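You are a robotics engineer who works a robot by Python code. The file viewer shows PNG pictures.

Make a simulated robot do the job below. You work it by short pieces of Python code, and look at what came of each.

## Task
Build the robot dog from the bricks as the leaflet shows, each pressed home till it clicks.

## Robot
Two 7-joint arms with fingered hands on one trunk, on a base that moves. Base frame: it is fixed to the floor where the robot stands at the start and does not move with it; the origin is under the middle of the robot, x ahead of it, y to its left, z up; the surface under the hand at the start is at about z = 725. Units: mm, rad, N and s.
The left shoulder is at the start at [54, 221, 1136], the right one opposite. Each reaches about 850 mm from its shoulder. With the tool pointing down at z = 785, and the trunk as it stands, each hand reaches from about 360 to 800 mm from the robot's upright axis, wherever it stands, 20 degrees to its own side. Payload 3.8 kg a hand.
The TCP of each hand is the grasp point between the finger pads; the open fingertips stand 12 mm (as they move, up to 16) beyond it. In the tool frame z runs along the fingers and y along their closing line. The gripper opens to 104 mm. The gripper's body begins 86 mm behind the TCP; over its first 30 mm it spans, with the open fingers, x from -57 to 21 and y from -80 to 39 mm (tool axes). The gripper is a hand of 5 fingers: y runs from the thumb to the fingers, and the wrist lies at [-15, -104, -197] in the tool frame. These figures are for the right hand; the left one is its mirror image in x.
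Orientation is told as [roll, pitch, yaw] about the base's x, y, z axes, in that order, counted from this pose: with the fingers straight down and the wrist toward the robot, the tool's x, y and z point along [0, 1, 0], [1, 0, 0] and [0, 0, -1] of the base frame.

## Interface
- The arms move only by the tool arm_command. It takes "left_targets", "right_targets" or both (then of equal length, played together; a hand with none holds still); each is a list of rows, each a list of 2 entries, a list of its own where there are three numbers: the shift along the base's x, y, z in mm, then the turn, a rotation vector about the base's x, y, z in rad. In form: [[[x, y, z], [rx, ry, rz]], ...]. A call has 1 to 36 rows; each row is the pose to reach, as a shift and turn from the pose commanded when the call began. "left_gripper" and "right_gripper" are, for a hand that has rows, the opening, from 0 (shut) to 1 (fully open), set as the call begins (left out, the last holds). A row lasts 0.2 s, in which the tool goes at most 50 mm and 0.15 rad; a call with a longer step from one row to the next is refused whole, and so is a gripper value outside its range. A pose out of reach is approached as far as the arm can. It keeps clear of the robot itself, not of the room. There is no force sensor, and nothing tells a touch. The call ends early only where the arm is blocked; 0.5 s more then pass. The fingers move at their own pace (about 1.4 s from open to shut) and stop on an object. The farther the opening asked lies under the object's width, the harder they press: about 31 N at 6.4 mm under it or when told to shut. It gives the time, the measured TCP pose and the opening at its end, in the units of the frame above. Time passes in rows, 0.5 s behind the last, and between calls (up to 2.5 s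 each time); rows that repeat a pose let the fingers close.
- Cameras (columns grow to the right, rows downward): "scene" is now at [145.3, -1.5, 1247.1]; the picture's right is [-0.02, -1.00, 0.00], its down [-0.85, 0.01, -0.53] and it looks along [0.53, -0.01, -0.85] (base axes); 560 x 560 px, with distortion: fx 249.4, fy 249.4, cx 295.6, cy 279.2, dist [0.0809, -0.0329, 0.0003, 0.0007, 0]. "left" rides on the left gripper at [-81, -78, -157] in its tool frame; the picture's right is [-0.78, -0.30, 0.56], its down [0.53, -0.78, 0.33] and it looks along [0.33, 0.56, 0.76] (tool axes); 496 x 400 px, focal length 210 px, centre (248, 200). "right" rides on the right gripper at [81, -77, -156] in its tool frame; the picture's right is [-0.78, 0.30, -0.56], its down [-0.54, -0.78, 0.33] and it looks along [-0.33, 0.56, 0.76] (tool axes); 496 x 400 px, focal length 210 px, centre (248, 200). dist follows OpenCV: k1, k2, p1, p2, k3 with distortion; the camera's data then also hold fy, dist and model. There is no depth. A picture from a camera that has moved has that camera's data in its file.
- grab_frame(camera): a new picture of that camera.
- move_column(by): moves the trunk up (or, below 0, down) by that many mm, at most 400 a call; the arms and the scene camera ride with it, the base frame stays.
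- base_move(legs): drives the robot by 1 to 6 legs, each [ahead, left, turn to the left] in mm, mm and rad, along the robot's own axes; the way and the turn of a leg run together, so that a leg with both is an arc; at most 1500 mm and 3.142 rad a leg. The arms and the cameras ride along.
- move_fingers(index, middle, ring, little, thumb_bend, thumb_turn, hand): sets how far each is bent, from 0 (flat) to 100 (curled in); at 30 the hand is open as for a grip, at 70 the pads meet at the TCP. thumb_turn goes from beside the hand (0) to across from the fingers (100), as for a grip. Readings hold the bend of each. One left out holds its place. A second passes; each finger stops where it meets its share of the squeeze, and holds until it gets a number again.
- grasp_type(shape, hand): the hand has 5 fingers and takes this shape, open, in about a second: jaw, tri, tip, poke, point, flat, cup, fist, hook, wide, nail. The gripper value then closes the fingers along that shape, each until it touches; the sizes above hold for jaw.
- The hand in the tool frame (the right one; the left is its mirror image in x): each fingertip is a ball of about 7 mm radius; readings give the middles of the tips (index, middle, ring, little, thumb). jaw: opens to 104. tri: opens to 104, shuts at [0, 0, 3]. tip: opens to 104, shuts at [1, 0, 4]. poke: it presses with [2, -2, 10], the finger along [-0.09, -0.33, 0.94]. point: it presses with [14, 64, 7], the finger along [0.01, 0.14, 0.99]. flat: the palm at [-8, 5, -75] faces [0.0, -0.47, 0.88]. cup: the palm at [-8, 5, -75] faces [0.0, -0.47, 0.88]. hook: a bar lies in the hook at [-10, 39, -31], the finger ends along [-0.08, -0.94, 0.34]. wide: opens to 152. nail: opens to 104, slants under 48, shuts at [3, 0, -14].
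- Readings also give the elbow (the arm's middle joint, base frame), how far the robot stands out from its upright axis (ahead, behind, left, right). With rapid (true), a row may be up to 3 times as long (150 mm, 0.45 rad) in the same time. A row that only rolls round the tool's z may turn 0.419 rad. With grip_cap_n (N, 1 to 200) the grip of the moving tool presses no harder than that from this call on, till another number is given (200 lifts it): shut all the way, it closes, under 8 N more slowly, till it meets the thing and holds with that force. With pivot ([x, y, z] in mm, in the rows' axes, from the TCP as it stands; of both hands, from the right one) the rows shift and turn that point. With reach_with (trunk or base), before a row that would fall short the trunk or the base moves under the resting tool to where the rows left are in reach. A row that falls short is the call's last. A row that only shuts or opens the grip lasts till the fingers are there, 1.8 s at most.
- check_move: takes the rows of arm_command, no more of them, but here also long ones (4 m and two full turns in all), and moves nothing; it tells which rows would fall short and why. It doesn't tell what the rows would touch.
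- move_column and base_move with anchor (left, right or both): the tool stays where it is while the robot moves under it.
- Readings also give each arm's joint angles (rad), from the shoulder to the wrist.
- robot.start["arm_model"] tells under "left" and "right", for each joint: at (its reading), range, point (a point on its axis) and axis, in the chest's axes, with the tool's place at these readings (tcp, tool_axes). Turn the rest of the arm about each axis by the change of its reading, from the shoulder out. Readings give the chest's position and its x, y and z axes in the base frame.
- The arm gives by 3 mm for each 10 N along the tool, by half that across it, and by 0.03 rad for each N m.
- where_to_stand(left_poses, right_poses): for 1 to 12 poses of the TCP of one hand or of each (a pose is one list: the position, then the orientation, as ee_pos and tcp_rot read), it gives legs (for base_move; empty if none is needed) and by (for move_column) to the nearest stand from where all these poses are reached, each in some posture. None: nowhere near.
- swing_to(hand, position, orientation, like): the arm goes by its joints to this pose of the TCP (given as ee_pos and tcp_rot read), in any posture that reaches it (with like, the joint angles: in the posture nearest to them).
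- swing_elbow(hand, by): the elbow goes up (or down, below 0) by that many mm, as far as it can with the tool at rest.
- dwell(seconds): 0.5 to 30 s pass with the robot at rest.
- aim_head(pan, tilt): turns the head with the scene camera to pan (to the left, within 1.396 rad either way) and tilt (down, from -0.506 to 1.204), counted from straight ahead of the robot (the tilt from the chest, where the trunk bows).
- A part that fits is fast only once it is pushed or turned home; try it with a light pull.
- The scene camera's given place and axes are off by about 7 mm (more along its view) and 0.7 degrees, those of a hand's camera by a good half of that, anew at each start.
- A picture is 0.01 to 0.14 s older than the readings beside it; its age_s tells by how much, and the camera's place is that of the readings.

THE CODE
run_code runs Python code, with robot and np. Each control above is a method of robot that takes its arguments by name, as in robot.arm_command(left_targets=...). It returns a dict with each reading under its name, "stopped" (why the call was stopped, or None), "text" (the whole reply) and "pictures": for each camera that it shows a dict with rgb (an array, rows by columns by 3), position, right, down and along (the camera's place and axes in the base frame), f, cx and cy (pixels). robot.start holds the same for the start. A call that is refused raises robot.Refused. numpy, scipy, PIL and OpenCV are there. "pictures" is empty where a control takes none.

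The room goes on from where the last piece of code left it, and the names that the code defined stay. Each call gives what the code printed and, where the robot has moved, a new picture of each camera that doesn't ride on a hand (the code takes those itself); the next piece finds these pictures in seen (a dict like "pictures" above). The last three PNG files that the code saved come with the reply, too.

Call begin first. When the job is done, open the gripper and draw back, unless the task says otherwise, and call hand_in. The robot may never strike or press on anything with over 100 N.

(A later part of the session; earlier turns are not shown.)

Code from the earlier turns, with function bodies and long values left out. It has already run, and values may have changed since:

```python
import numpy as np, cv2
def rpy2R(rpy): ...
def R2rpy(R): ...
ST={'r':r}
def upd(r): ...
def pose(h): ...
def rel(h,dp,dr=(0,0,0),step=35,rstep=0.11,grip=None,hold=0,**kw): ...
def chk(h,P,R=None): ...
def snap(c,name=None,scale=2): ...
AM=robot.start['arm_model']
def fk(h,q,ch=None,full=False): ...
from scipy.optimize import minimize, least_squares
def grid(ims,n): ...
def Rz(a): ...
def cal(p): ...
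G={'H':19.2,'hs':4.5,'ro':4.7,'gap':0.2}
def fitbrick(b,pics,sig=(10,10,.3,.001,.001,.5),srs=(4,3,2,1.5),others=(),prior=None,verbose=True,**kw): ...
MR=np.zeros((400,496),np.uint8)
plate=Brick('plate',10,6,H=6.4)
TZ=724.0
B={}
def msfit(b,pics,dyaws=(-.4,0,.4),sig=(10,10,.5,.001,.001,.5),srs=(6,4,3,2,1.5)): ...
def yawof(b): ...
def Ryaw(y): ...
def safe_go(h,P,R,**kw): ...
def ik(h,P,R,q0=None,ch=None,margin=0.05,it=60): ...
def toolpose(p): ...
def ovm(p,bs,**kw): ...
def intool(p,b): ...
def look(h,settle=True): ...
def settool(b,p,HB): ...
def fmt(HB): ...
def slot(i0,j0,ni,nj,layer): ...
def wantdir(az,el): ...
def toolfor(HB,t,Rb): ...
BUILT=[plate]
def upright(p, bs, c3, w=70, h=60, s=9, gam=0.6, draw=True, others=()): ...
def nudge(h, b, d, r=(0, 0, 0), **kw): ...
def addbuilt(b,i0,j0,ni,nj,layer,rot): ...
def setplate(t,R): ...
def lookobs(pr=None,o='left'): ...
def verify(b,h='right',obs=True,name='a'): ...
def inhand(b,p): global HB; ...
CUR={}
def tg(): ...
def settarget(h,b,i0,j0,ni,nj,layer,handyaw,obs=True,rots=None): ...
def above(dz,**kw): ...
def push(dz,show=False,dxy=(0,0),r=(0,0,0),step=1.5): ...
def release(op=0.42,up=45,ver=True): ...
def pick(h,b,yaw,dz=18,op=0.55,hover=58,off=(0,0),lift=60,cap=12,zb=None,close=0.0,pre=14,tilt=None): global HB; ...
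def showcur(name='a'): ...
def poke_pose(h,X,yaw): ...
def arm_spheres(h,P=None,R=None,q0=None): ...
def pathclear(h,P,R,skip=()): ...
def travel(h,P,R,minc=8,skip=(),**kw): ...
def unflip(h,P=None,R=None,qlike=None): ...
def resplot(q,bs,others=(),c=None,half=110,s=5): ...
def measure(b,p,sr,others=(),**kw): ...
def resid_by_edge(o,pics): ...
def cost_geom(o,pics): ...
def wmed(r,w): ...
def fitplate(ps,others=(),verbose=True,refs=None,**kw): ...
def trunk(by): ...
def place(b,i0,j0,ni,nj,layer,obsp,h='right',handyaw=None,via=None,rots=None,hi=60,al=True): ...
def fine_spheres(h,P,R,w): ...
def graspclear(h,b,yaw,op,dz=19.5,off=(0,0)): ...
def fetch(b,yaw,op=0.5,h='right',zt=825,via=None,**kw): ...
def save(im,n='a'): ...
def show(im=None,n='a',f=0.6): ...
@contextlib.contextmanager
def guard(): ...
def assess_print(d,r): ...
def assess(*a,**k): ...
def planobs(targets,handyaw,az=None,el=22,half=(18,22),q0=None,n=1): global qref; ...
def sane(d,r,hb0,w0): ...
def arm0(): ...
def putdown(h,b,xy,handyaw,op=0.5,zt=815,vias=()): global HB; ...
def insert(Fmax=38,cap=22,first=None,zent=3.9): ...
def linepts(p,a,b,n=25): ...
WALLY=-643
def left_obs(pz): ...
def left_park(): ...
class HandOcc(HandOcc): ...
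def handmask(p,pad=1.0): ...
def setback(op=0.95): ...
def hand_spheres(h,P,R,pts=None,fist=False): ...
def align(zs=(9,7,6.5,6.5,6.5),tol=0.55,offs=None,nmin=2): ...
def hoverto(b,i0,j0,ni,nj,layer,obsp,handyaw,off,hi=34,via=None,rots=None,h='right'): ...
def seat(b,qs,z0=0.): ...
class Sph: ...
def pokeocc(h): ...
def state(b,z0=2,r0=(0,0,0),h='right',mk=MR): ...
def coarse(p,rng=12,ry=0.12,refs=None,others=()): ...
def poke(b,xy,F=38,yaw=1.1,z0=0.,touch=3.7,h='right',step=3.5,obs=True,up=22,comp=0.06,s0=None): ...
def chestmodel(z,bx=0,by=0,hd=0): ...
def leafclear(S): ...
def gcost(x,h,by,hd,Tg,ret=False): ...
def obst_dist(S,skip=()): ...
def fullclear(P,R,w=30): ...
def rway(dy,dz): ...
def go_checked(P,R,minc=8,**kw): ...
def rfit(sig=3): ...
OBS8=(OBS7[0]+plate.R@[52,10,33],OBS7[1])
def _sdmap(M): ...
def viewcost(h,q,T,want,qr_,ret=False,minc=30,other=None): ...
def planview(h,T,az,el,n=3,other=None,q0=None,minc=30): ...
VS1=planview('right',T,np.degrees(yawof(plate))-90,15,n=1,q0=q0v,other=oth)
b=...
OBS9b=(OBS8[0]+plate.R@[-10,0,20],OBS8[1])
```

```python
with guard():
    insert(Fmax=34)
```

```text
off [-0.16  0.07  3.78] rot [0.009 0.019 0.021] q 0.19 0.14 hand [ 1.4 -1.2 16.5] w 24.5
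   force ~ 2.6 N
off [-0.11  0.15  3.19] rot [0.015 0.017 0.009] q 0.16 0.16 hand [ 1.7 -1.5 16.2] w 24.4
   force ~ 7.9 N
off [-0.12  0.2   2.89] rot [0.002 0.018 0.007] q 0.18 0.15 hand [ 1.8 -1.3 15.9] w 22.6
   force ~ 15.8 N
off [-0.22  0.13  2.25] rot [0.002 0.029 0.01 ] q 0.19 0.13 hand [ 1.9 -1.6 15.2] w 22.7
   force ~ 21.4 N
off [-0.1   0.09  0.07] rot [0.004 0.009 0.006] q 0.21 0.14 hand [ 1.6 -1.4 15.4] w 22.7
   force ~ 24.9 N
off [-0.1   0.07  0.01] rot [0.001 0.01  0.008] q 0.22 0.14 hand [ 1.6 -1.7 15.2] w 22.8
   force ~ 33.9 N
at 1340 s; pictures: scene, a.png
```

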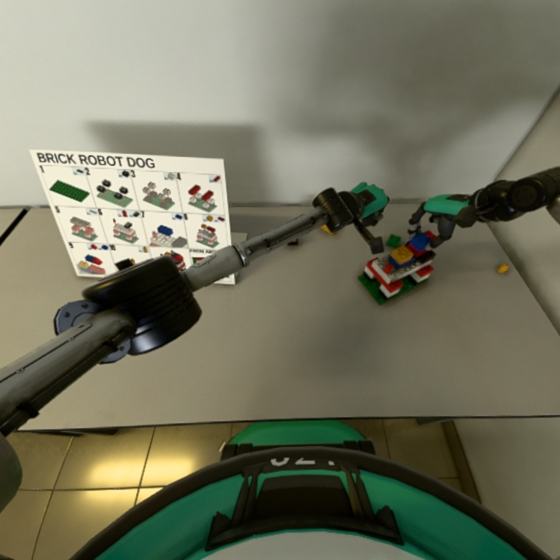

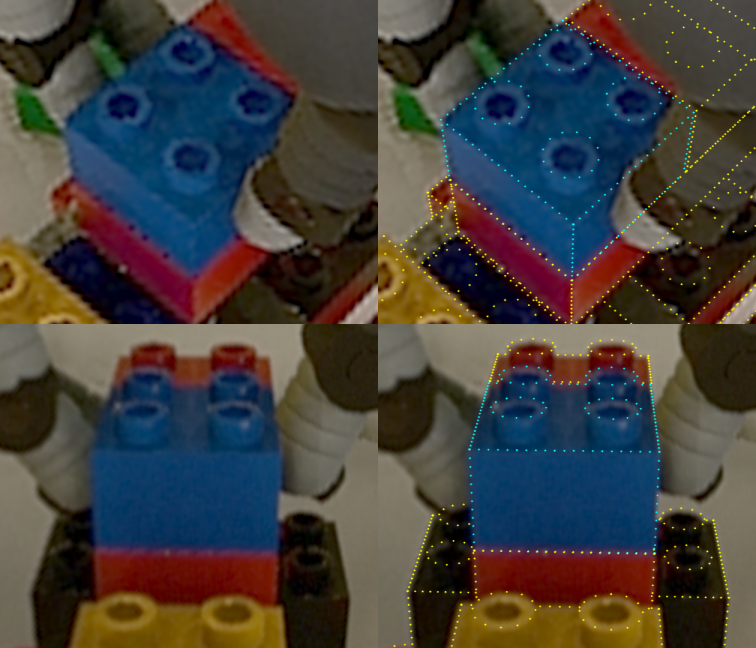

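```python
with guard():
    qs=release()
    P,R=pose('right'); travel('right',P+[0,0,15],R,minc=0)
    travel('right',[560,-440,900],Ryaw(-0.2))
    upd(robot.grasp_type(shape='tip',hand='right')); rel('right',[0,0,0],grip=0.32,hold=2)
    b=B['yround']; print(b.t)
    for yw in (0,-0.3,-0.6,-0.9,-1.2):
        q,e,pts=ik('right',np.r_[b.t[:2],TZ+18],Ryaw(yw),margin=.1)
        print(yw,graspclear('right',b,yw,0.32,dz=18),round(e,3),q.round(2),pts[3].round(),pts[5].round())
    print(ST['r']['stands out'],ST['r']['right_fingertips'],WALLY)
```

```text
plate [ 510.  -264.1  724.1] -1.1076 [(1368, 0.14), (747, 0.31)]
blue2 seat off [-0.02 -0.01  0.04] [-0.005  0.011  0.006] (177, np.float64(0.22926147572321842))
[ 529.31292596 -557.62261652  724.02503113]
0 [(12, 'rightwall'), (127, 'slope'), (133, 'red4')] 0.0 [ 0.5   0.95 -0.36  0.95  1.33 -0.74 -0.48] [ 134. -448. 1030.] [ 425. -573.  939.]
-0.3 [(24, 'rightwall'), (95, 'slope'), (103, 'red4')] 0.0 [ 0.43  0.97 -0.37  1.1   0.96 -0.7   0.15] [ 121. -452. 1028.] [ 425. -541.  939.]
-0.6 [(26, 'rightwall'), (74, 'slope'), (82, 'red4')] 0.0 [ 0.42  0.94 -0.36  1.17  0.62 -0.82  0.66] [ 122. -446. 1020.] [ 435. -511.  939.]
-0.9 [(32, 'rightwall'), (71, 'slope'), (79, 'red4')] 0.0 [ 0.47  0.87 -0.37  1.17  0.4  -1.    1.02] [ 135. -434. 1011.] [ 453. -485.  939.]
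-1.2 [(30, 'rightwall'), (87, 'slope'), (95, 'red4')] 0.0 [ 0.56  0.79 -0.39  1.1   0.25 -1.19  1.28] [ 158. -416. 1004.] [ 477. -466.  939.]
[652.0, 316.0, 296.0, 542.0] [[-0.2, 23.3, 4.1], [-9.1, -3.7, -47.4], [-24.8, -6.0, -55.6], [-35.7, -8.8, -61.9], [-0.1, -24.9, 2.8]] -643
at 1351 s; pictures: scene, a.png
```

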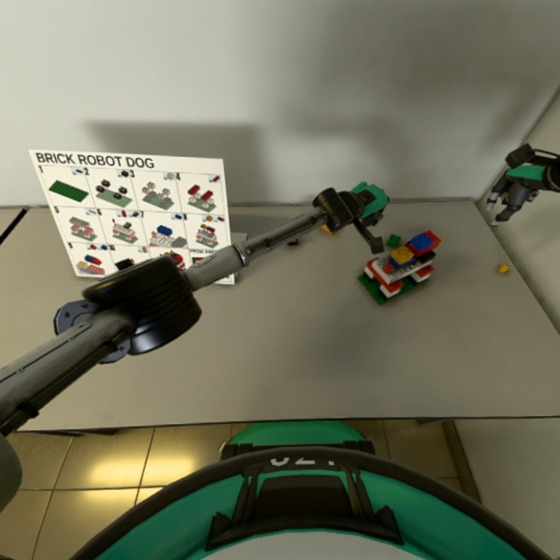

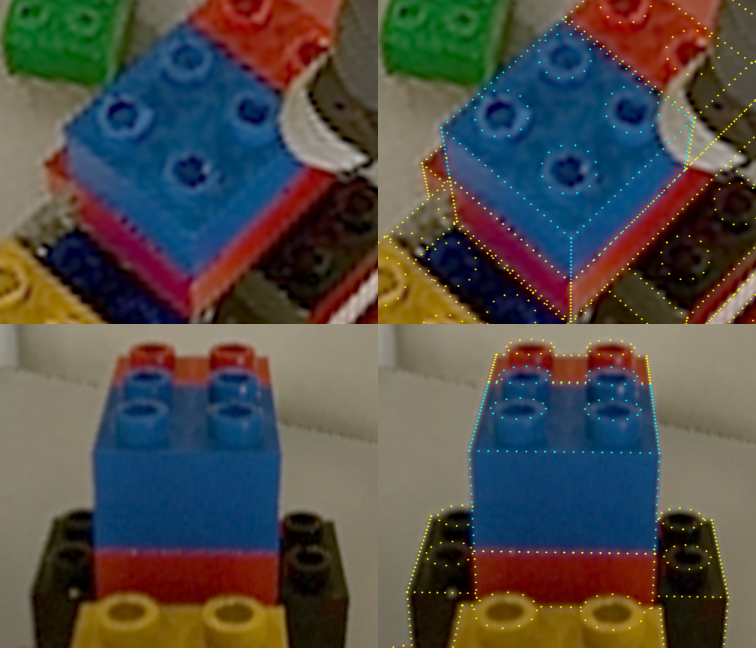

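```python
with guard():
    Rg=Ryaw(-0.8)
    travel('right',[b.t[0]+10,b.t[1]+40,880],Rg,minc=15)
    travel('right',[b.t[0],b.t[1],790],Rg,minc=15)
    p=look('right'); b.t[2]=TZ; b.R=Rz(0); fitbrick(b,[p],sig=(5,5,.2,.001,.001,.001),srs=(5,4,3,2,1.5))
    print(ST['r']['stands out'],ST['r']['right_joint angles'])
    save(grid([ovm(p,[b],half=45,s=7,draw=False),ovm(p,[b],half=45,s=7)],2)); show(p['rgb'],'b',2)
```

```text
yround [ 529.61 -557.37  724.01] [-0.  0. -0.] sd [0.19 0.36 0.2 ] [0.001 0.001 0.001] n,med 32 0.33
[652.0, 316.0, 296.0, 620.0] [0.447, 0.993, -0.361, 1.311, 0.522, -1.038, 0.939]
at 1354 s; pictures: scene, b.png, a.png
```

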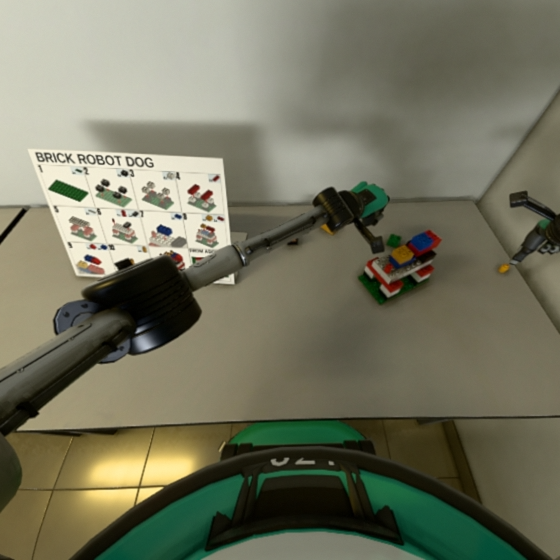

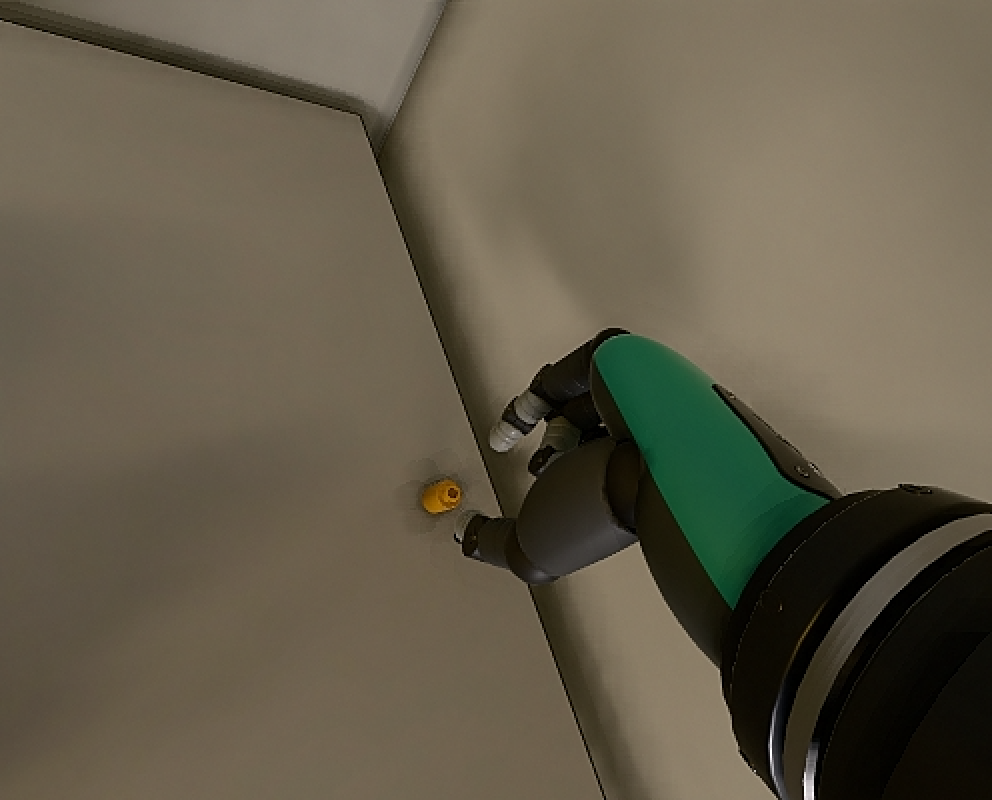

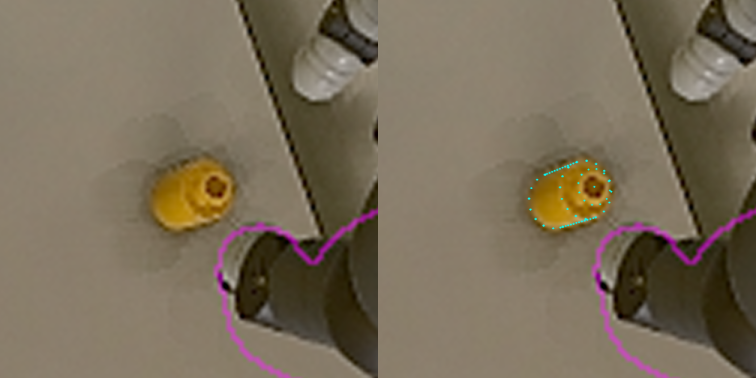

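```python
with guard():
    safe_go('right',np.r_[b.t[:2],TZ+32],Rg,step=12,quiet=True); p=rfit()
    for k in range(4):
        Pc,Rc=toolpose(p); mid=Pc+Rc@[0.2,0.5,3.7]
        e=np.r_[b.t[:2],TZ+13.5]-mid; print('e',e.round(2))
        if np.linalg.norm(e[:2])<0.7 and abs(e[2])<0.8: break
        rel('right',e*(1 if k==0 else 0.85),step=4); p=rfit()
    HB=intool(p,b); print('before',fmt(HB))
    im1=ovm(p,[b],half=45,s=6)
    r=rel('right',[0,0,0],grip=0.0,hold=8,grip_cap_n=6); print(r['right_width'],r['right_fingertips'],r['stopped'])
    p=look('right'); im2=ovm(p,[b],half=45,s=6)
    rel('right',[0,0,8],step=4); p=look('right'); settool(b,p,HB); print(ST['r']['right_width'])
    save(grid([im1,im2,ovm(p,[b],half=45,s=6,draw=False),ovm(p,[b],half=45,s=6)],2))
```

```text
yround [ 528.43 -558.19  724.02] [ 0.  0. -0.] sd [0.16 0.34 0.2 ] [0.001 0.001 0.001] n,med 32 0.35
e [ -0.91   0.79 -14.77]
yround [ 529.39 -558.04  724.02] [ 0.  0. -0.] sd [0.16 0.38 0.2 ] [0.001 0.001 0.001] n,med 32 0.35
e [-0.2  -0.01 -0.44]
before ('t', [0.08, 0.31, 17.63], 'rpy', [0.004, 0.001, 0.803])
10.0 [[1.2, 12.0, 4.6], [-9.3, -2.2, -59.6], [-25.3, -5.6, -64.4], [-37.1, -5.1, -71.1], [-0.3, -14.0, 3.0]] None
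10.0
at 1362 s; pictures: scene, a.png
```

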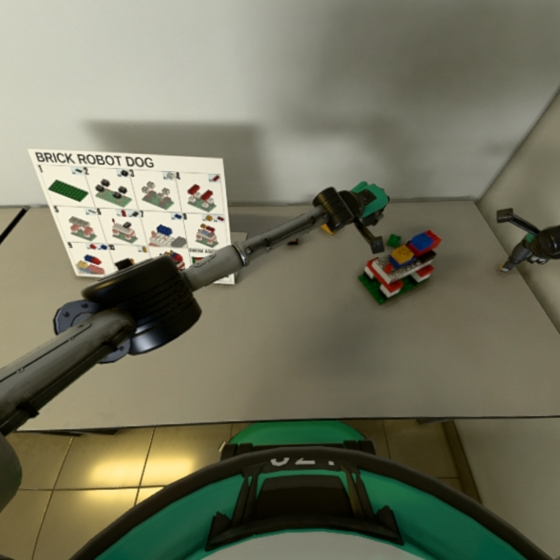

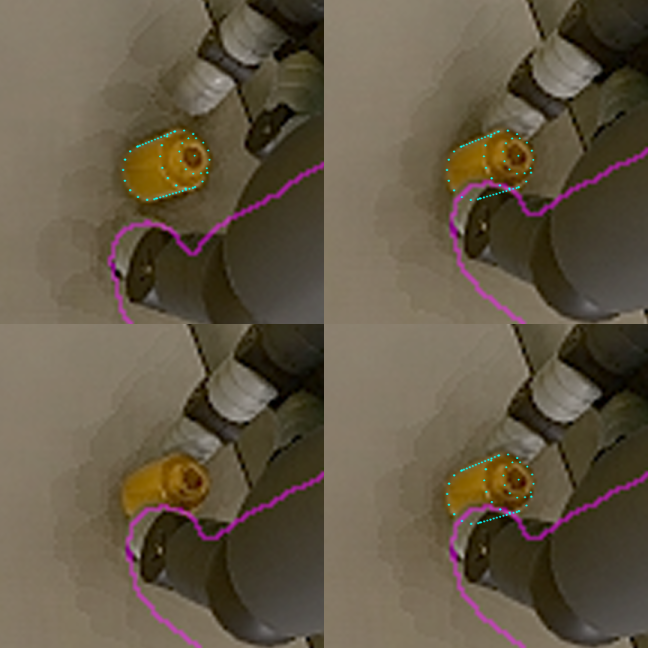

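```python
OBS10=(OBS9b[0]+plate.R@[-5,-5,18],OBS9b[1])
with guard():
    travel('left',*OBS10)
    P,R=pose('right'); travel('right',[P[0],P[1]+15,830],R,skip=['yround'],step=15,minc=15)
    travel('right',[545,-450,925],Ryaw(-0.2),skip=['yround'],step=18,rstep=.07)
    settarget('right',b,6,2,1,1,7,0.55,obs=True)
    t,Rt=tg(); P,R=toolfor(HB,t+[0,0,42],Rt)
    travel('right',P,R,skip=['yround'],step=18,rstep=.07)
    p=look('right'); settool(b,p,HB); print(coarse(p,rng=8,ry=.06),ST['r']['right_width']); q=fitplate([p],others=[b])[0]
    above(18,step=10)
    pr=look('right'); settool(b,pr,HB); pl=lookobs(pr)
    qs=fitplate([pr,pl],others=[b]); settool(b,qs[0],HB)
    fitbrick(b,qs,sig=(3,3,2,.1,.1,.001),srs=(5,4,3,2,1.5),others=BUILT)
    print([len(m['w']) for m in b.M], (plate.R.T@b.R[:,2]).round(3), plate.R.T@(b.t-tg()[0]))
    save(grid([upright(q,[b],b.t+[0,0,3],w=55,h=55,s=11,draw=d_) for q in qs for d_ in (False,True)],2))
```

```text
seat tool pose [ 513.3 -289.4  882.6] [-0.002 -0.004  0.549]
right at [512.5, -285.9, 924.0] [-0.004, -0.004, 0.553] err [ 0.8 -3.5  0.6] [ 0.001  0.001 -0.004] w 9.9
(array([15.5 ,  0.  , -1.  ,  0.01]), 45) 9.9
plate [ 509.6 -264.7  724.1] -1.1032 [(1464, 0.13)]
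plate [ 509.5 -264.1  724.1] -1.1081 [(1409, 0.14), (837, 0.29)]
yround [ 513.77 -290.55  883.25] [0.019 0.004 1.352] sd [0.22 0.33 0.15] [0.017 0.015 0.001] n,med 55 0.16
[23, 32] [0.008 0.017 1.   ] [ 1.5774814   0.03421631 18.32085207]
at 1371 s; pictures: scene, a.png
```

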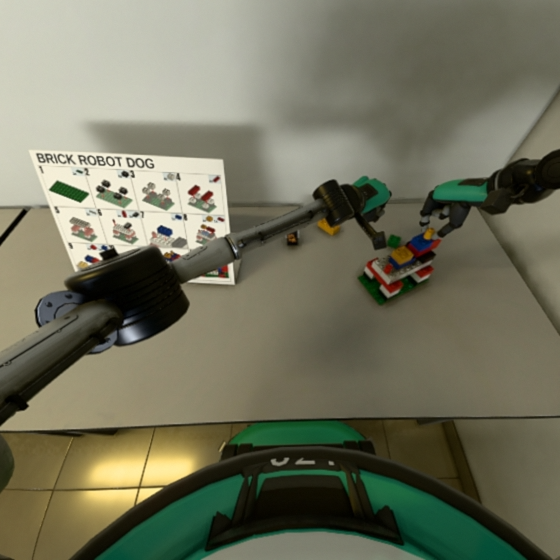

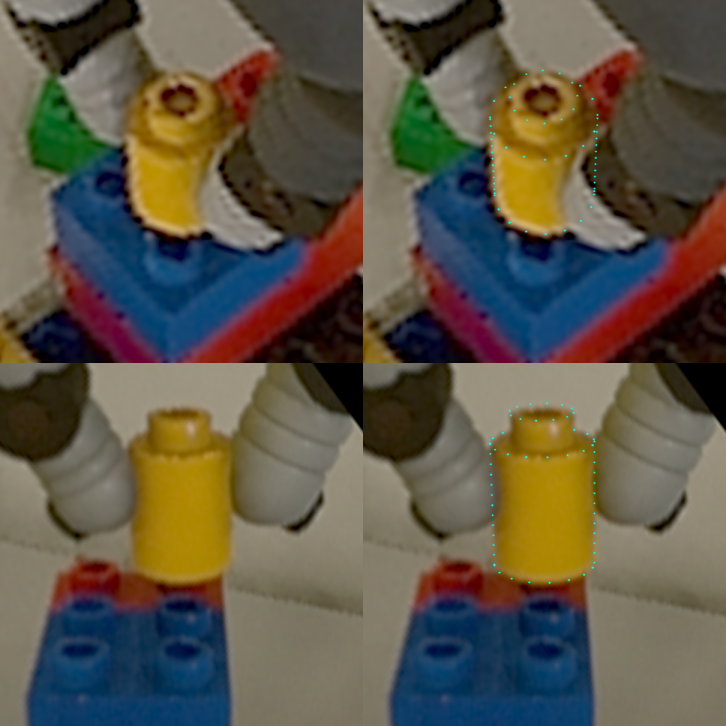

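```python
with guard():
    HB=intool(qs[0],b)
    align(zs=(9,7,6.5,6.5,6.5,6.5),tol=0.45)
```

```text
off [ 1.53  0.01 18.36] rot [-0.018  0.01   0.   ] q 0.16 0.12 hand [ 0.8 -0.4 17.1] w 9.9
off [ 0.27 -0.34  8.36] rot [-0.012  0.01   0.   ] q 0.18 0.14 hand [ 0.8 -0.3 17.4] w 9.9
off [-0.41  0.47  7.  ] rot [-0.005  0.01   0.   ] q 0.18 0.13 hand [ 0.9 -0.3 17.4] w 9.9
off [-0.63 -0.39  6.6 ] rot [-0.007  0.008  0.   ] q 0.17 0.13 hand [ 1.  -0.4 17.2] w 9.9
off [ 0.11 -0.04  6.67] rot [-0.    -0.005  0.   ] q 0.17 0.13 hand [ 1.  -0.4 17.2] w 9.9
at 1376 s; pictures: scene, a.png
```

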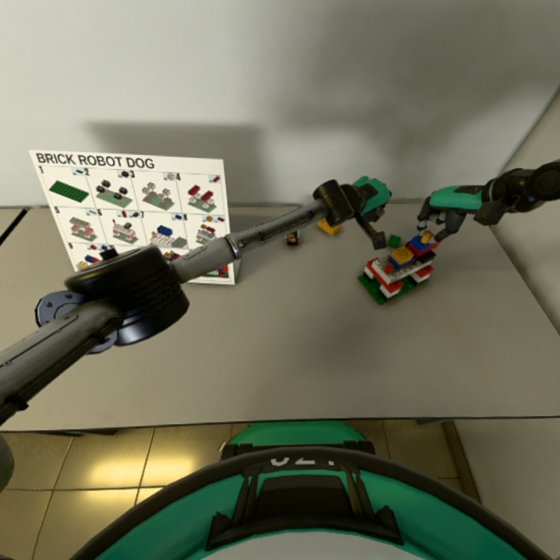

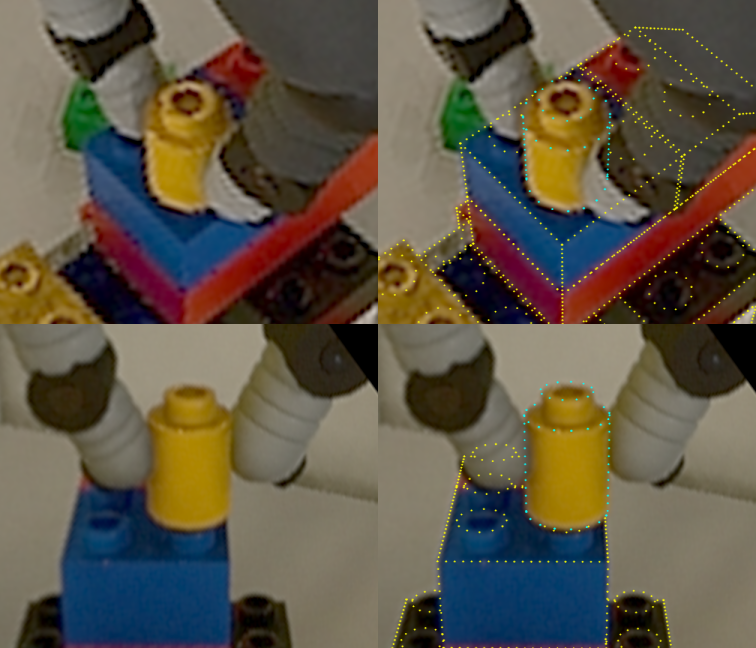

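```python
with guard():
    d,r=push(CUR['d'][2]-2.7,dxy=-0.5*CUR['d'][:2])
    for k in range(4):
        d,r=push(1.8)
        if d[2]<0.5 or CUR['defl']/.3>11 or np.hypot(*d[:2])>1.2 or abs(r).max()>.08: break
    print(ST['r']['right_fingertips'])
    showcur()
```

```text
off [-0.33  0.13  3.18] rot [0.    0.016 0.   ] q 0.13 0.14 hand [ 1.3 -0.4 16.9] w 9.9
   force ~ 0.7 N
off [-0.29  0.17  2.62] rot [-0.004  0.023  0.   ] q 0.18 0.13 hand [ 1.3 -0.5 16.7] w 10.0
   force ~ 4.2 N
off [-0.36  0.2   2.6 ] rot [0.    0.022 0.   ] q 0.15 0.12 hand [ 1.4 -0.6 16.5] w 10.0
   force ~ 9.4 N
off [-0.37  0.19  0.62] rot [-0.003  0.024  0.   ] q 0.14 0.13 hand [ 1.4 -0.6 16.5] w 10.0
   force ~ 8.9 N
off [-0.31  0.14  0.2 ] rot [-0.016  0.031  0.   ] q 0.17 0.11 hand [ 1.5 -1.1 16.4] w 10.5
   force ~ 13.3 N
[[0.3, 11.0, 3.7], [-9.3, -2.2, -59.6], [-25.0, -4.9, -65.4], [-37.1, -5.1, -71.1], [0.0, -15.0, 3.1]]
at 1381 s; pictures: scene, a.png
```

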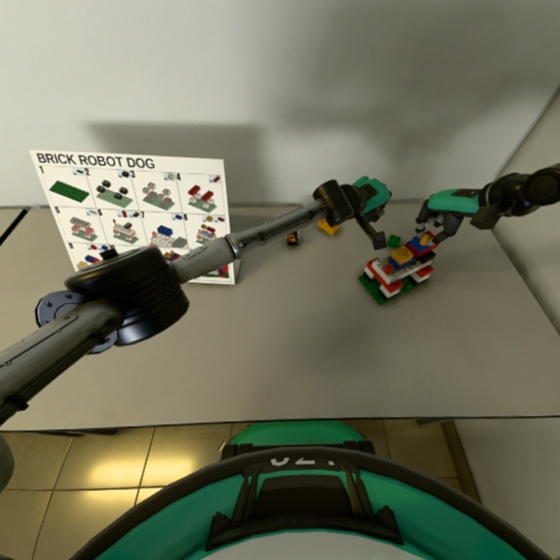

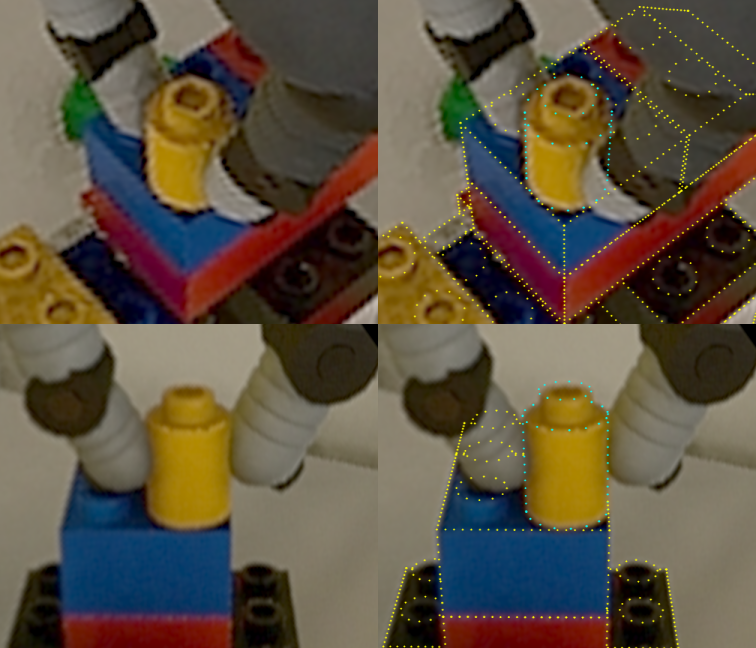

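```python
with guard():
    nudge('right',b,[0,0,max(0,CUR['defl']-1.0)],step=2)
    rel('right',[0,0,0],grip=0.3,hold=4)
    rel('right',[0,0,12],step=4); rel('right',[0,0,33],step=12)
    addbuilt(b,*[CUR[k] for k in('i0','j0','ni','nj','layer','rot')])
    qs=verify(b,'right',True)
    print(seat(b,qs,1.0))
    for nm in ('red4','blue2','slope','yellow2','blue3','rround'): print(nm,seat(B[nm],qs))
```

```text
plate [ 509.6 -264.   724.1] -1.1087 [(1471, 0.12), (807, 0.29)]
yround seat off [-0.17  0.06  0.24] [0.005 0.008 0.   ] (68, np.float64(0.1857254458020169))
(array([-0.16,  0.07,  0.25]), array([0.005, 0.007, 0.   ]))
red4 (array([-0.21, -0.18,  0.35]), array([-0.001,  0.006,  0.003]))
blue2 (array([ 0.06, -0.03,  0.1 ]), array([-0.004,  0.007,  0.   ]))
slope (array([-0.  , -0.04, -0.12]), array([ 0.006, -0.004, -0.003]))
yellow2 (array([-0.27,  0.06,  0.15]), array([-0.003,  0.004,  0.002]))
blue3 (array([-0.02, -0.03,  0.57]), array([ 0.002, -0.014, -0.003]))
rround (array([0.1 , 0.41, 0.43]), array([ 0.035, -0.004, -0.   ]))
at 1387 s; pictures: scene, a.png
```

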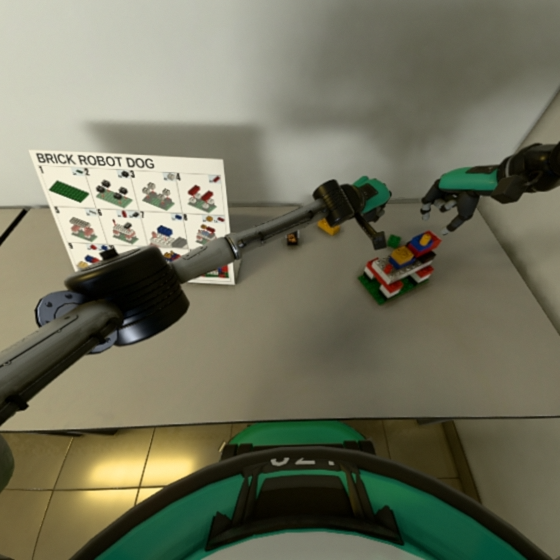

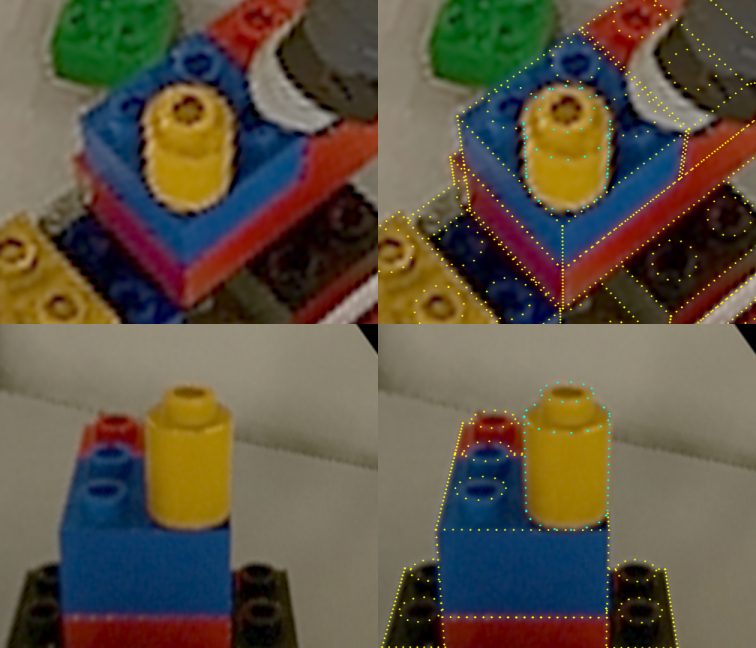

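```python
with guard():
    P,R=pose('right'); travel('right',P+[0,0,20],R,minc=0)
    t=slot(6,2,1,1,7); T=np.array([t+plate.R@[0,-8,0]]+[t+plate.R@[x,-8,z] for x in(-12,50) for z in(-40,25)])
    q0v=ik('right',VS1[0]+[0,0,15],VS1[1])[0]
    VS2=planview('right',T,np.degrees(yawof(plate))-90,6,n=1,q0=q0v,other=arm_spheres('left')[0])
    pre=VS2[0]+plate.R@[25,-45,0]
    print(plate.R.T@(VS2[0]-plate.t))
    travel('right',[pre[0],pre[1],920],rpy2R([0.05,-0.4,0.43]))
    travel('right',pre+[0,0,20],VS2[1],minc=15)
    travel('right',VS2[0]+plate.R@[3,-5,0],VS2[1],minc=15,step=15)
    pr=look('right'); q=fitplate([pr],refs=[o for o in BUILT if o is not b])[0]
    for nm in ('yround','red4','blue2','slope'): print(nm,seat(B[nm],[q]))
    c3=t+plate.R@[20,-8,-10]
    save(grid([upright(q,[b]+[o for o in BUILT if o is not b],c3,w=90,h=75,s=11,draw=d_) for d_ in (False,)],1))
    show(pr['rgb'],'b',2)
```

```text
4.43 {'P': [613.0, -384.0, 797.0], 'rpy': [0.55, -0.76, -0.39], 'dist': 79, 'az': -154, 'el': 6, 'cl': (29, 'red4'), 'tb': 40, 'oc': 126, 'sd': 11, 'uv': [76.0, 137.0], 'q': [0.18, 0.37, 0.17, 1.27, 2.13, -0.31, -1.43]}
[153.77598437  38.7488778   72.9188854 ]
plate [ 507.7 -264.4  724.1] -1.109 [(414, 0.26)]
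yround (array([ 0.05, -0.2 ,  0.35]), array([-0.014, -0.   , -0.   ]))
red4 (array([-0.2 , -0.03,  0.47]), array([0.021, 0.004, 0.008]))
blue2 (array([ 0.26, -0.23,  0.1 ]), array([-0.001, -0.009, -0.01 ]))
slope (array([-0.1 , -0.21, -0.05]), array([-0.006,  0.004, -0.001]))
at 1393 s; pictures: scene, b.png, a.png
```

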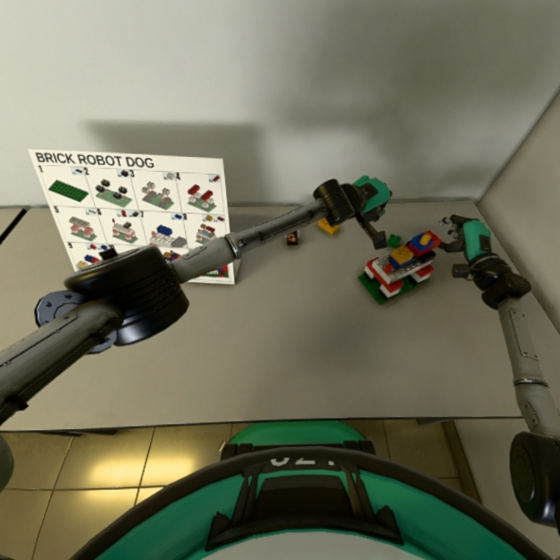

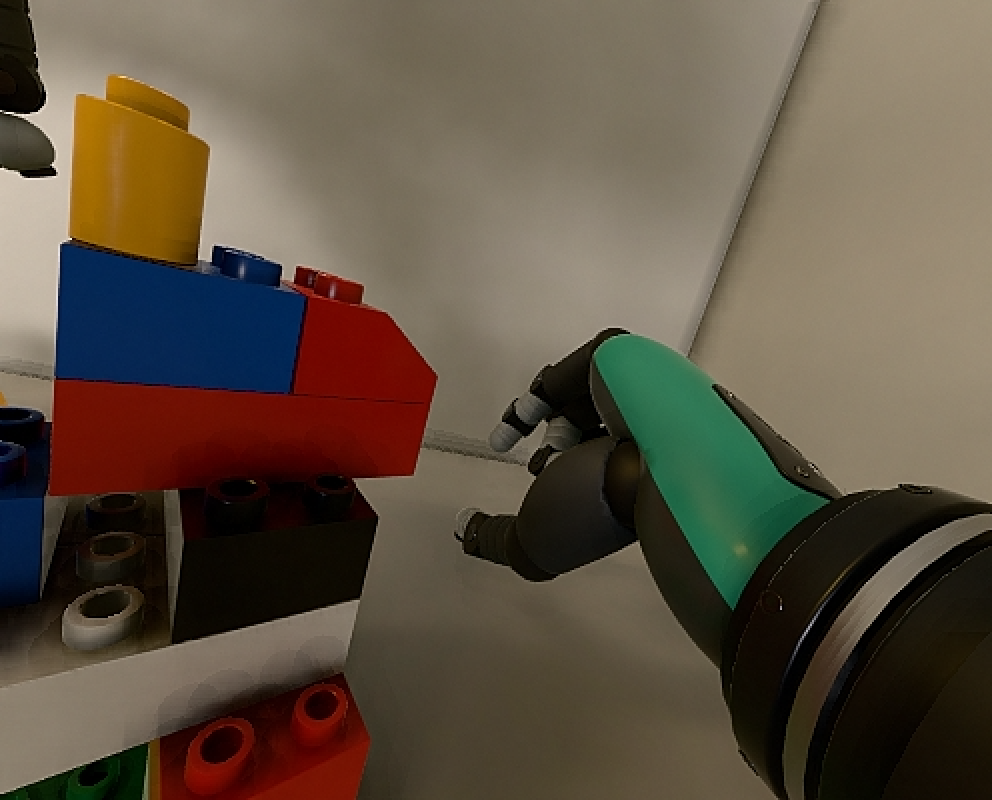

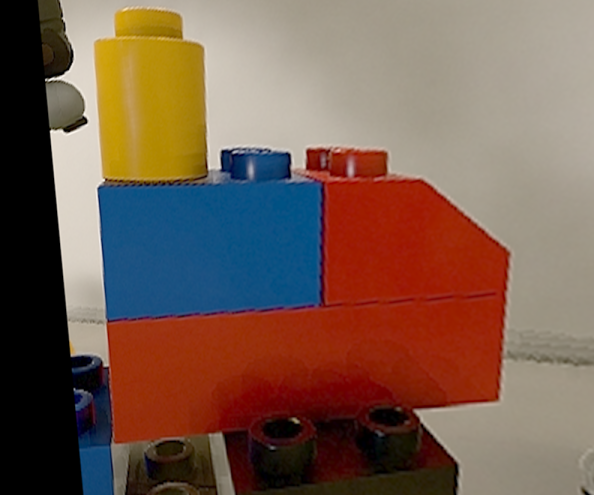

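```python
PRa=q
def zoomj(q):
    return grid([upright(q,[],t+plate.R@[x,-8,z],w=24,h=12,s=40,draw=False,gam=.7) for x,z in((0,0),(8,-19.2),(40,-19.2))],1)
show(zoomj(q),'a')
```

```text
at 1393 s; pictures: a.png
```

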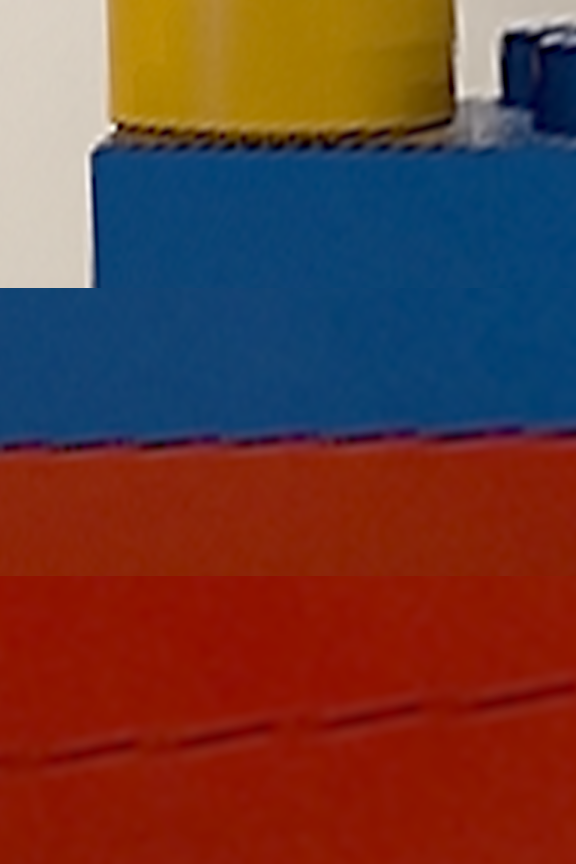

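```python
with guard():
    travel('right',pre+[0,0,20],VS2[1],minc=15)
    travel('right',[pre[0],pre[1],930],rpy2R([0.05,-0.4,0.43]))
    print(ST['r']['right_joint angles'])
    upd(robot.grasp_type(shape='poke',hand='right'))
    rel('right',[0,0,0],grip_cap_n=200)
    Pp,Rp=poke_pose('right',b.t+[0,0,b.H+5+35],0.9)
    travel('right',Pp,Rp,minc=5)
    print(ST['r']['right_joint angles'],ST['r']['right_fingertips'][0],ST['r']['stands out'])
    poke(b,(0,0),F=16,yaw=0.9,z0=0.0,touch=3.7,step=1.5)
```

```text
[0.414, 1.03, -0.119, 1.388, 1.705, -0.838, -0.763]
[0.405, 1.056, -0.201, 1.67, 1.785, -1.086, -0.799] [1.8, 0.2, 2.7] [646.0, 316.0, 296.0, 543.0]
  F~ 14 sunk 0.4 side [-0.5 -2.1] plate [0.2 0.1] (array([-0.36,  0.11, -0.01]), array([0.001, 0.007, 0.   ]))
  after (array([13.29,  1.  , -3.  , -0.01]), 39)
at 1406 s; pictures: scene, a.png
```

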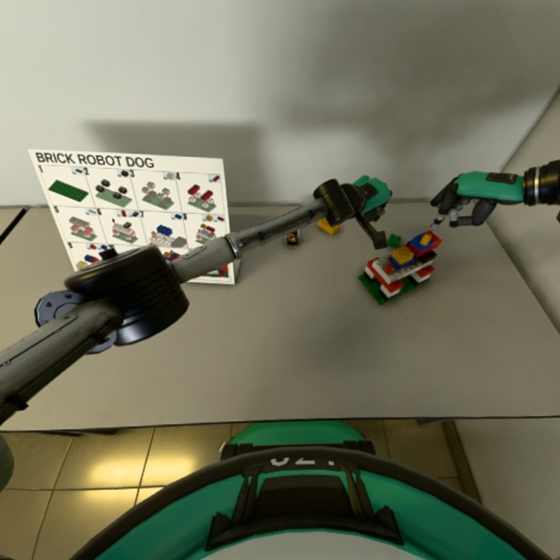

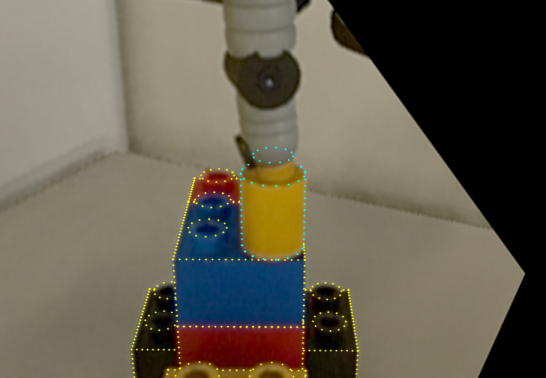

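```python
with guard():
    P,R=pose('right'); travel('right',P+[0,0,20],R,minc=0)
    pr=cal(snap('right')); pr['mask']=MR; qs=fitplate([pr,lookobs()])
    travel('right',[pre[0],pre[1],935],rpy2R([0.05,-0.4,0.43]))
    upd(robot.grasp_type(shape='tip',hand='right')); rel('right',[0,0,0],grip=0.3,hold=2)
    travel('right',pre+[0,0,20],VS2[1],minc=15)
    travel('right',VS2[0]+plate.R@[3,-5,0],VS2[1],minc=15,step=15)
    pr=look('right'); q=fitplate([pr],refs=[o for o in BUILT if o is not b])[0]
    for nm in ('yround','red4','blue2','slope'): print(nm,seat(B[nm],[q]))
    t=slot(6,2,1,1,7)
    save(zoomj(q)); show(pr['rgb'],'b',2)
```

```text
plate [ 509.7 -264.   724.1] -1.1131 [(1519, 0.13), (856, 0.3)]
plate [ 506.6 -265.   724.1] -1.1143 [(401, 0.24)]
yround (array([ 0.03, -0.19, -0.1 ]), array([-0.024,  0.003,  0.   ]))
red4 (array([-0.15,  0.07,  0.37]), array([0.02 , 0.002, 0.006]))
blue2 (array([ 0.  , -0.33, -0.01]), array([-0.01 , -0.002,  0.004]))
slope (array([-0.18, -0.36, -0.08]), array([-0.002,  0.007, -0.003]))
at 1414 s; pictures: scene, b.png, a.png
```

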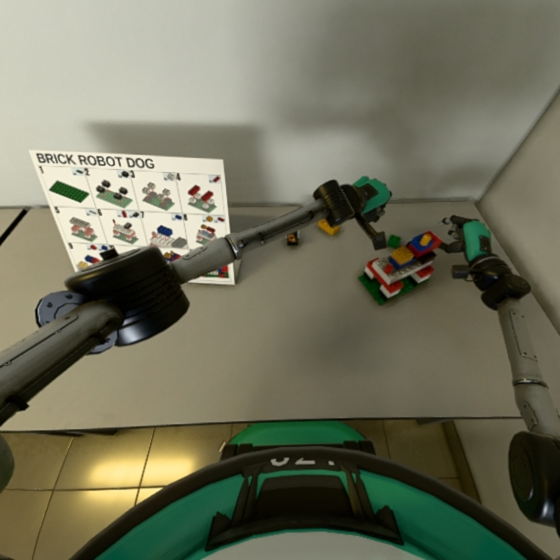

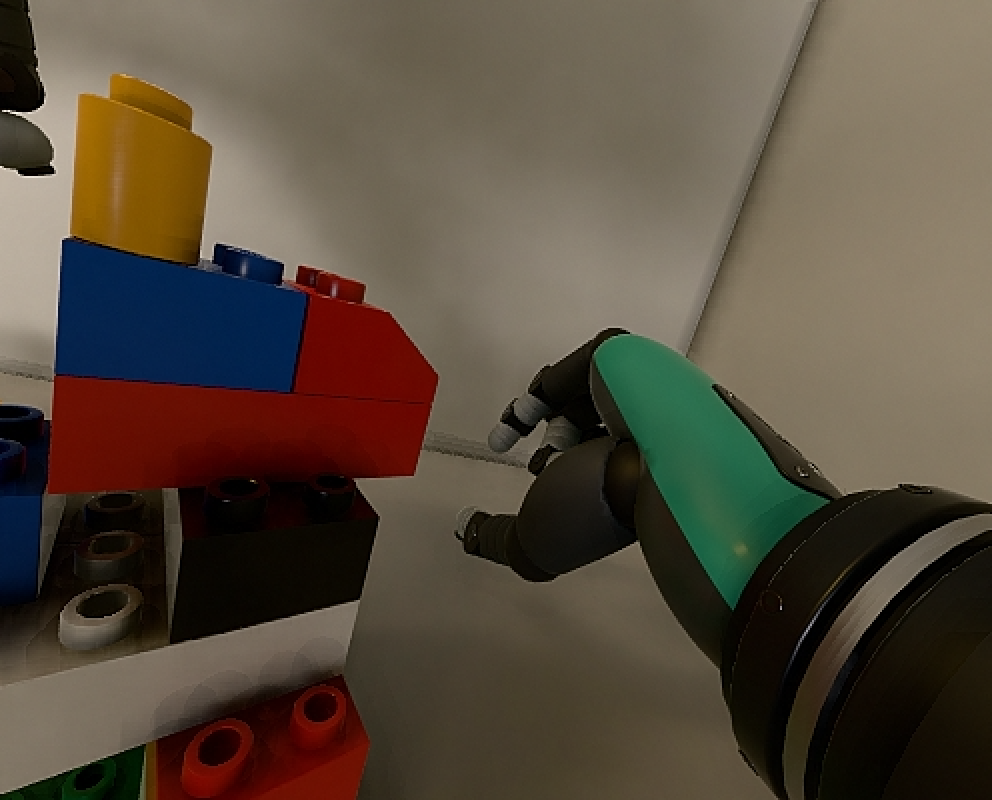

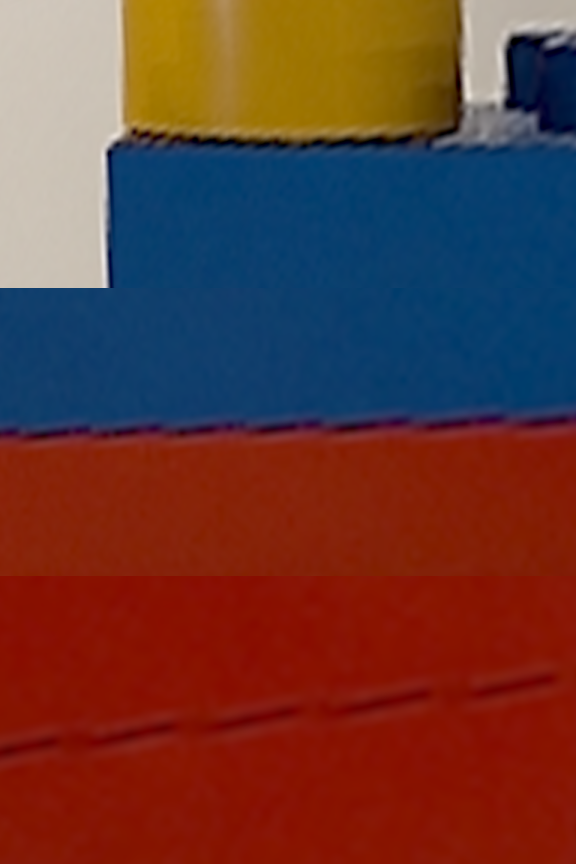

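```python
t5=slot(6,2,1,1,5)
c=t5+plate.R@[-8,-8,0]
ims=[upright(q,[B['red4'],B['blue3'],B['black4']],c+plate.R@[2,0,0],w=24,h=16,s=30,draw=d_,gam=.5) for d_ in (False,True)]
ims+=[upright(q,[B['red4'],B['blue3'],B['black4']],c+plate.R@[32,0,0],w=48,h=32,s=15,draw=d_,gam=.4) for d_ in (False,True)]
show(grid(ims,2),'a')
```

```text
at 1414 s; pictures: a.png
```

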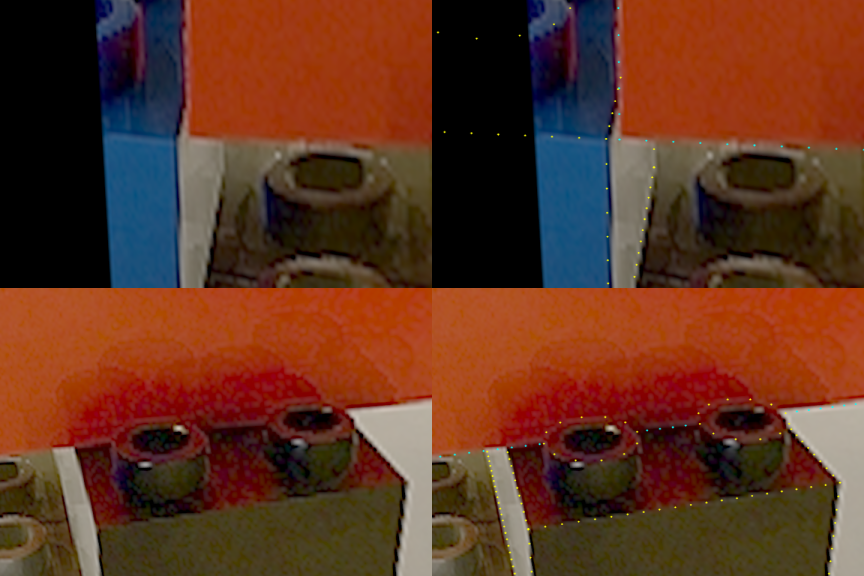

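```python
with guard():
    travel('right',pre+[0,0,20],VS2[1],minc=15)
    travel('right',[pre[0],pre[1],935],rpy2R([0.05,-0.4,0.43]))
    travel('right',[480,-430,940],Ryaw(0.2))
    t=slot(1,2,1,1,4); T=np.array([t+plate.R@[-7,0,0]]+[t+plate.R@[x,y,z] for x,y,z in((-8,-24,-20),(-8,40,-20),(24,-8,40),(24,24,40),(-8,-40,-40),(-8,56,-40))])
    VL=planview('left',T,np.degrees(yawof(plate))+180,10,n=2,other=arm_spheres('right')[0],q0=[0.92,0.03,-1.28,0.98,0.3,-0.33,0.32])
    print(pose('left')[0],R2rpy(pose('left')[1]),pathclear('left',*VL))
```

```text
4.62 {'P': [605.0, -209.0, 803.0], 'rpy': [0.67, -0.53, -1.42], 'dist': 100, 'az': 116, 'el': 10, 'cl': (30, 'red6b'), 'tb': 69, 'oc': 201, 'sd': 11, 'uv': [313.0, 96.0], 'q': [0.92, -0.07, -1.23, 0.85, 0.08, 0.0, 0.09]}
[ 612.3 -189.1  861.8] [ 0.254 -0.392 -0.966] [(30, 'red6b'), (30, 'yellow2'), (50, 'white8a')]
at 1418 s; pictures: scene, a.png
```

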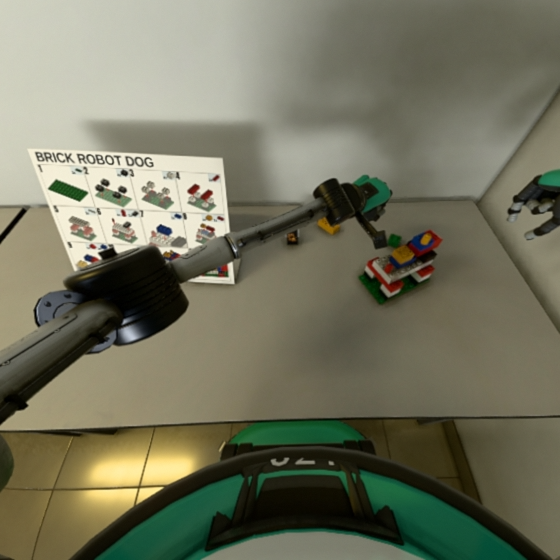

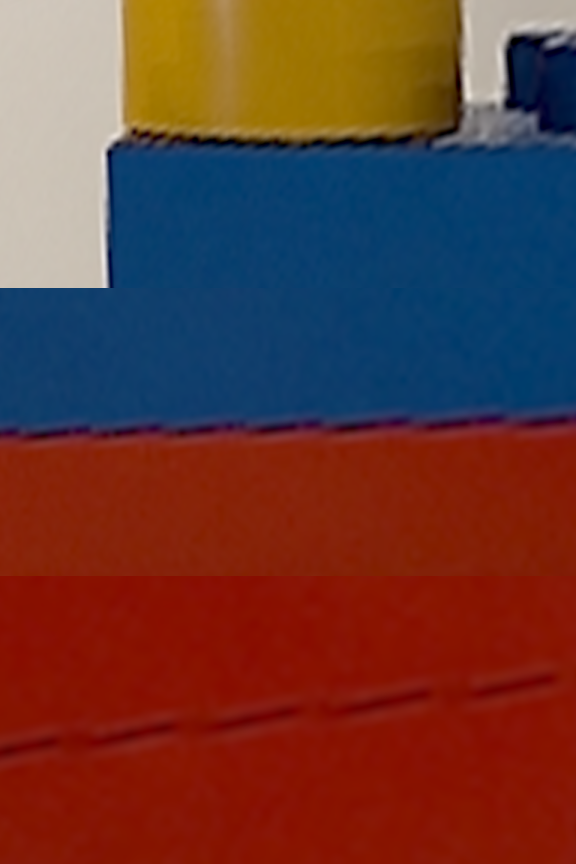

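```python
with guard():
    left_park()
    oth=arm_spheres('left')[0]
    qv2=np.array([0.18,0.37,0.17,1.27,2.13,-0.45,-1.43])
    def planview2(T,az,el,q0,n=3,h='right'):
        best=None; rg=[(a_+.2,b_-.2) for a_,b_ in AM[h]['range']]; rg[5]=(rg[5][0],-0.3)
        for k in range(n):
            o=minimize(lambda q:viewcost(h,q,T,wantdir(az,el),q0,other=oth),q0+np.random.randn(7)*.25*(k>0),method='SLSQP',bounds=rg,options={'maxiter':80})
            if best is None or o.fun<best.fun: best=o
        print(round(best.fun,2),viewcost(h,best.x,T,wantdir(az,el),q0,True,other=oth)); P,R=fk(h,best.x); print('  plate frame',(plate.R.T@(P-plate.t)).round()); return P,R
    azn=np.degrees(yawof(plate))-90
    t=slot(3,2,1,1,4); T=np.array([t+plate.R@[0,-8,6]]+[t+plate.R@[x,-8,z] for x in(-42,42) for z in(-5,24)])
    VS3=planview2(T,azn,14,qv2)
    t=slot(4,0,2,1,2); T=np.array([t+plate.R@[0,-8,0]]+[t+plate.R@[x,-8,z] for x in(-64,64) for z in(-40,22)])
    VS4=planview2(T,azn,18,qv2)
```

```text
6.38 {'P': [445.0, -391.0, 799.0], 'rpy': [1.22, -0.27, -1.11], 'dist': 241, 'az': -155, 'el': 23, 'cl': (48, 'red6a'), 'tb': 40, 'oc': 563, 'sd': 11, 'uv': [91.0, 321.0], 'q': [-0.23, 1.19, -0.6, 1.79, -1.22, -0.98, -2.73]}
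  plate frame [  86. -111.   75.]
1000.0 1000.0
  plate frame [ 445. -517.  127.]
at 1423 s; pictures: scene, a.png
```

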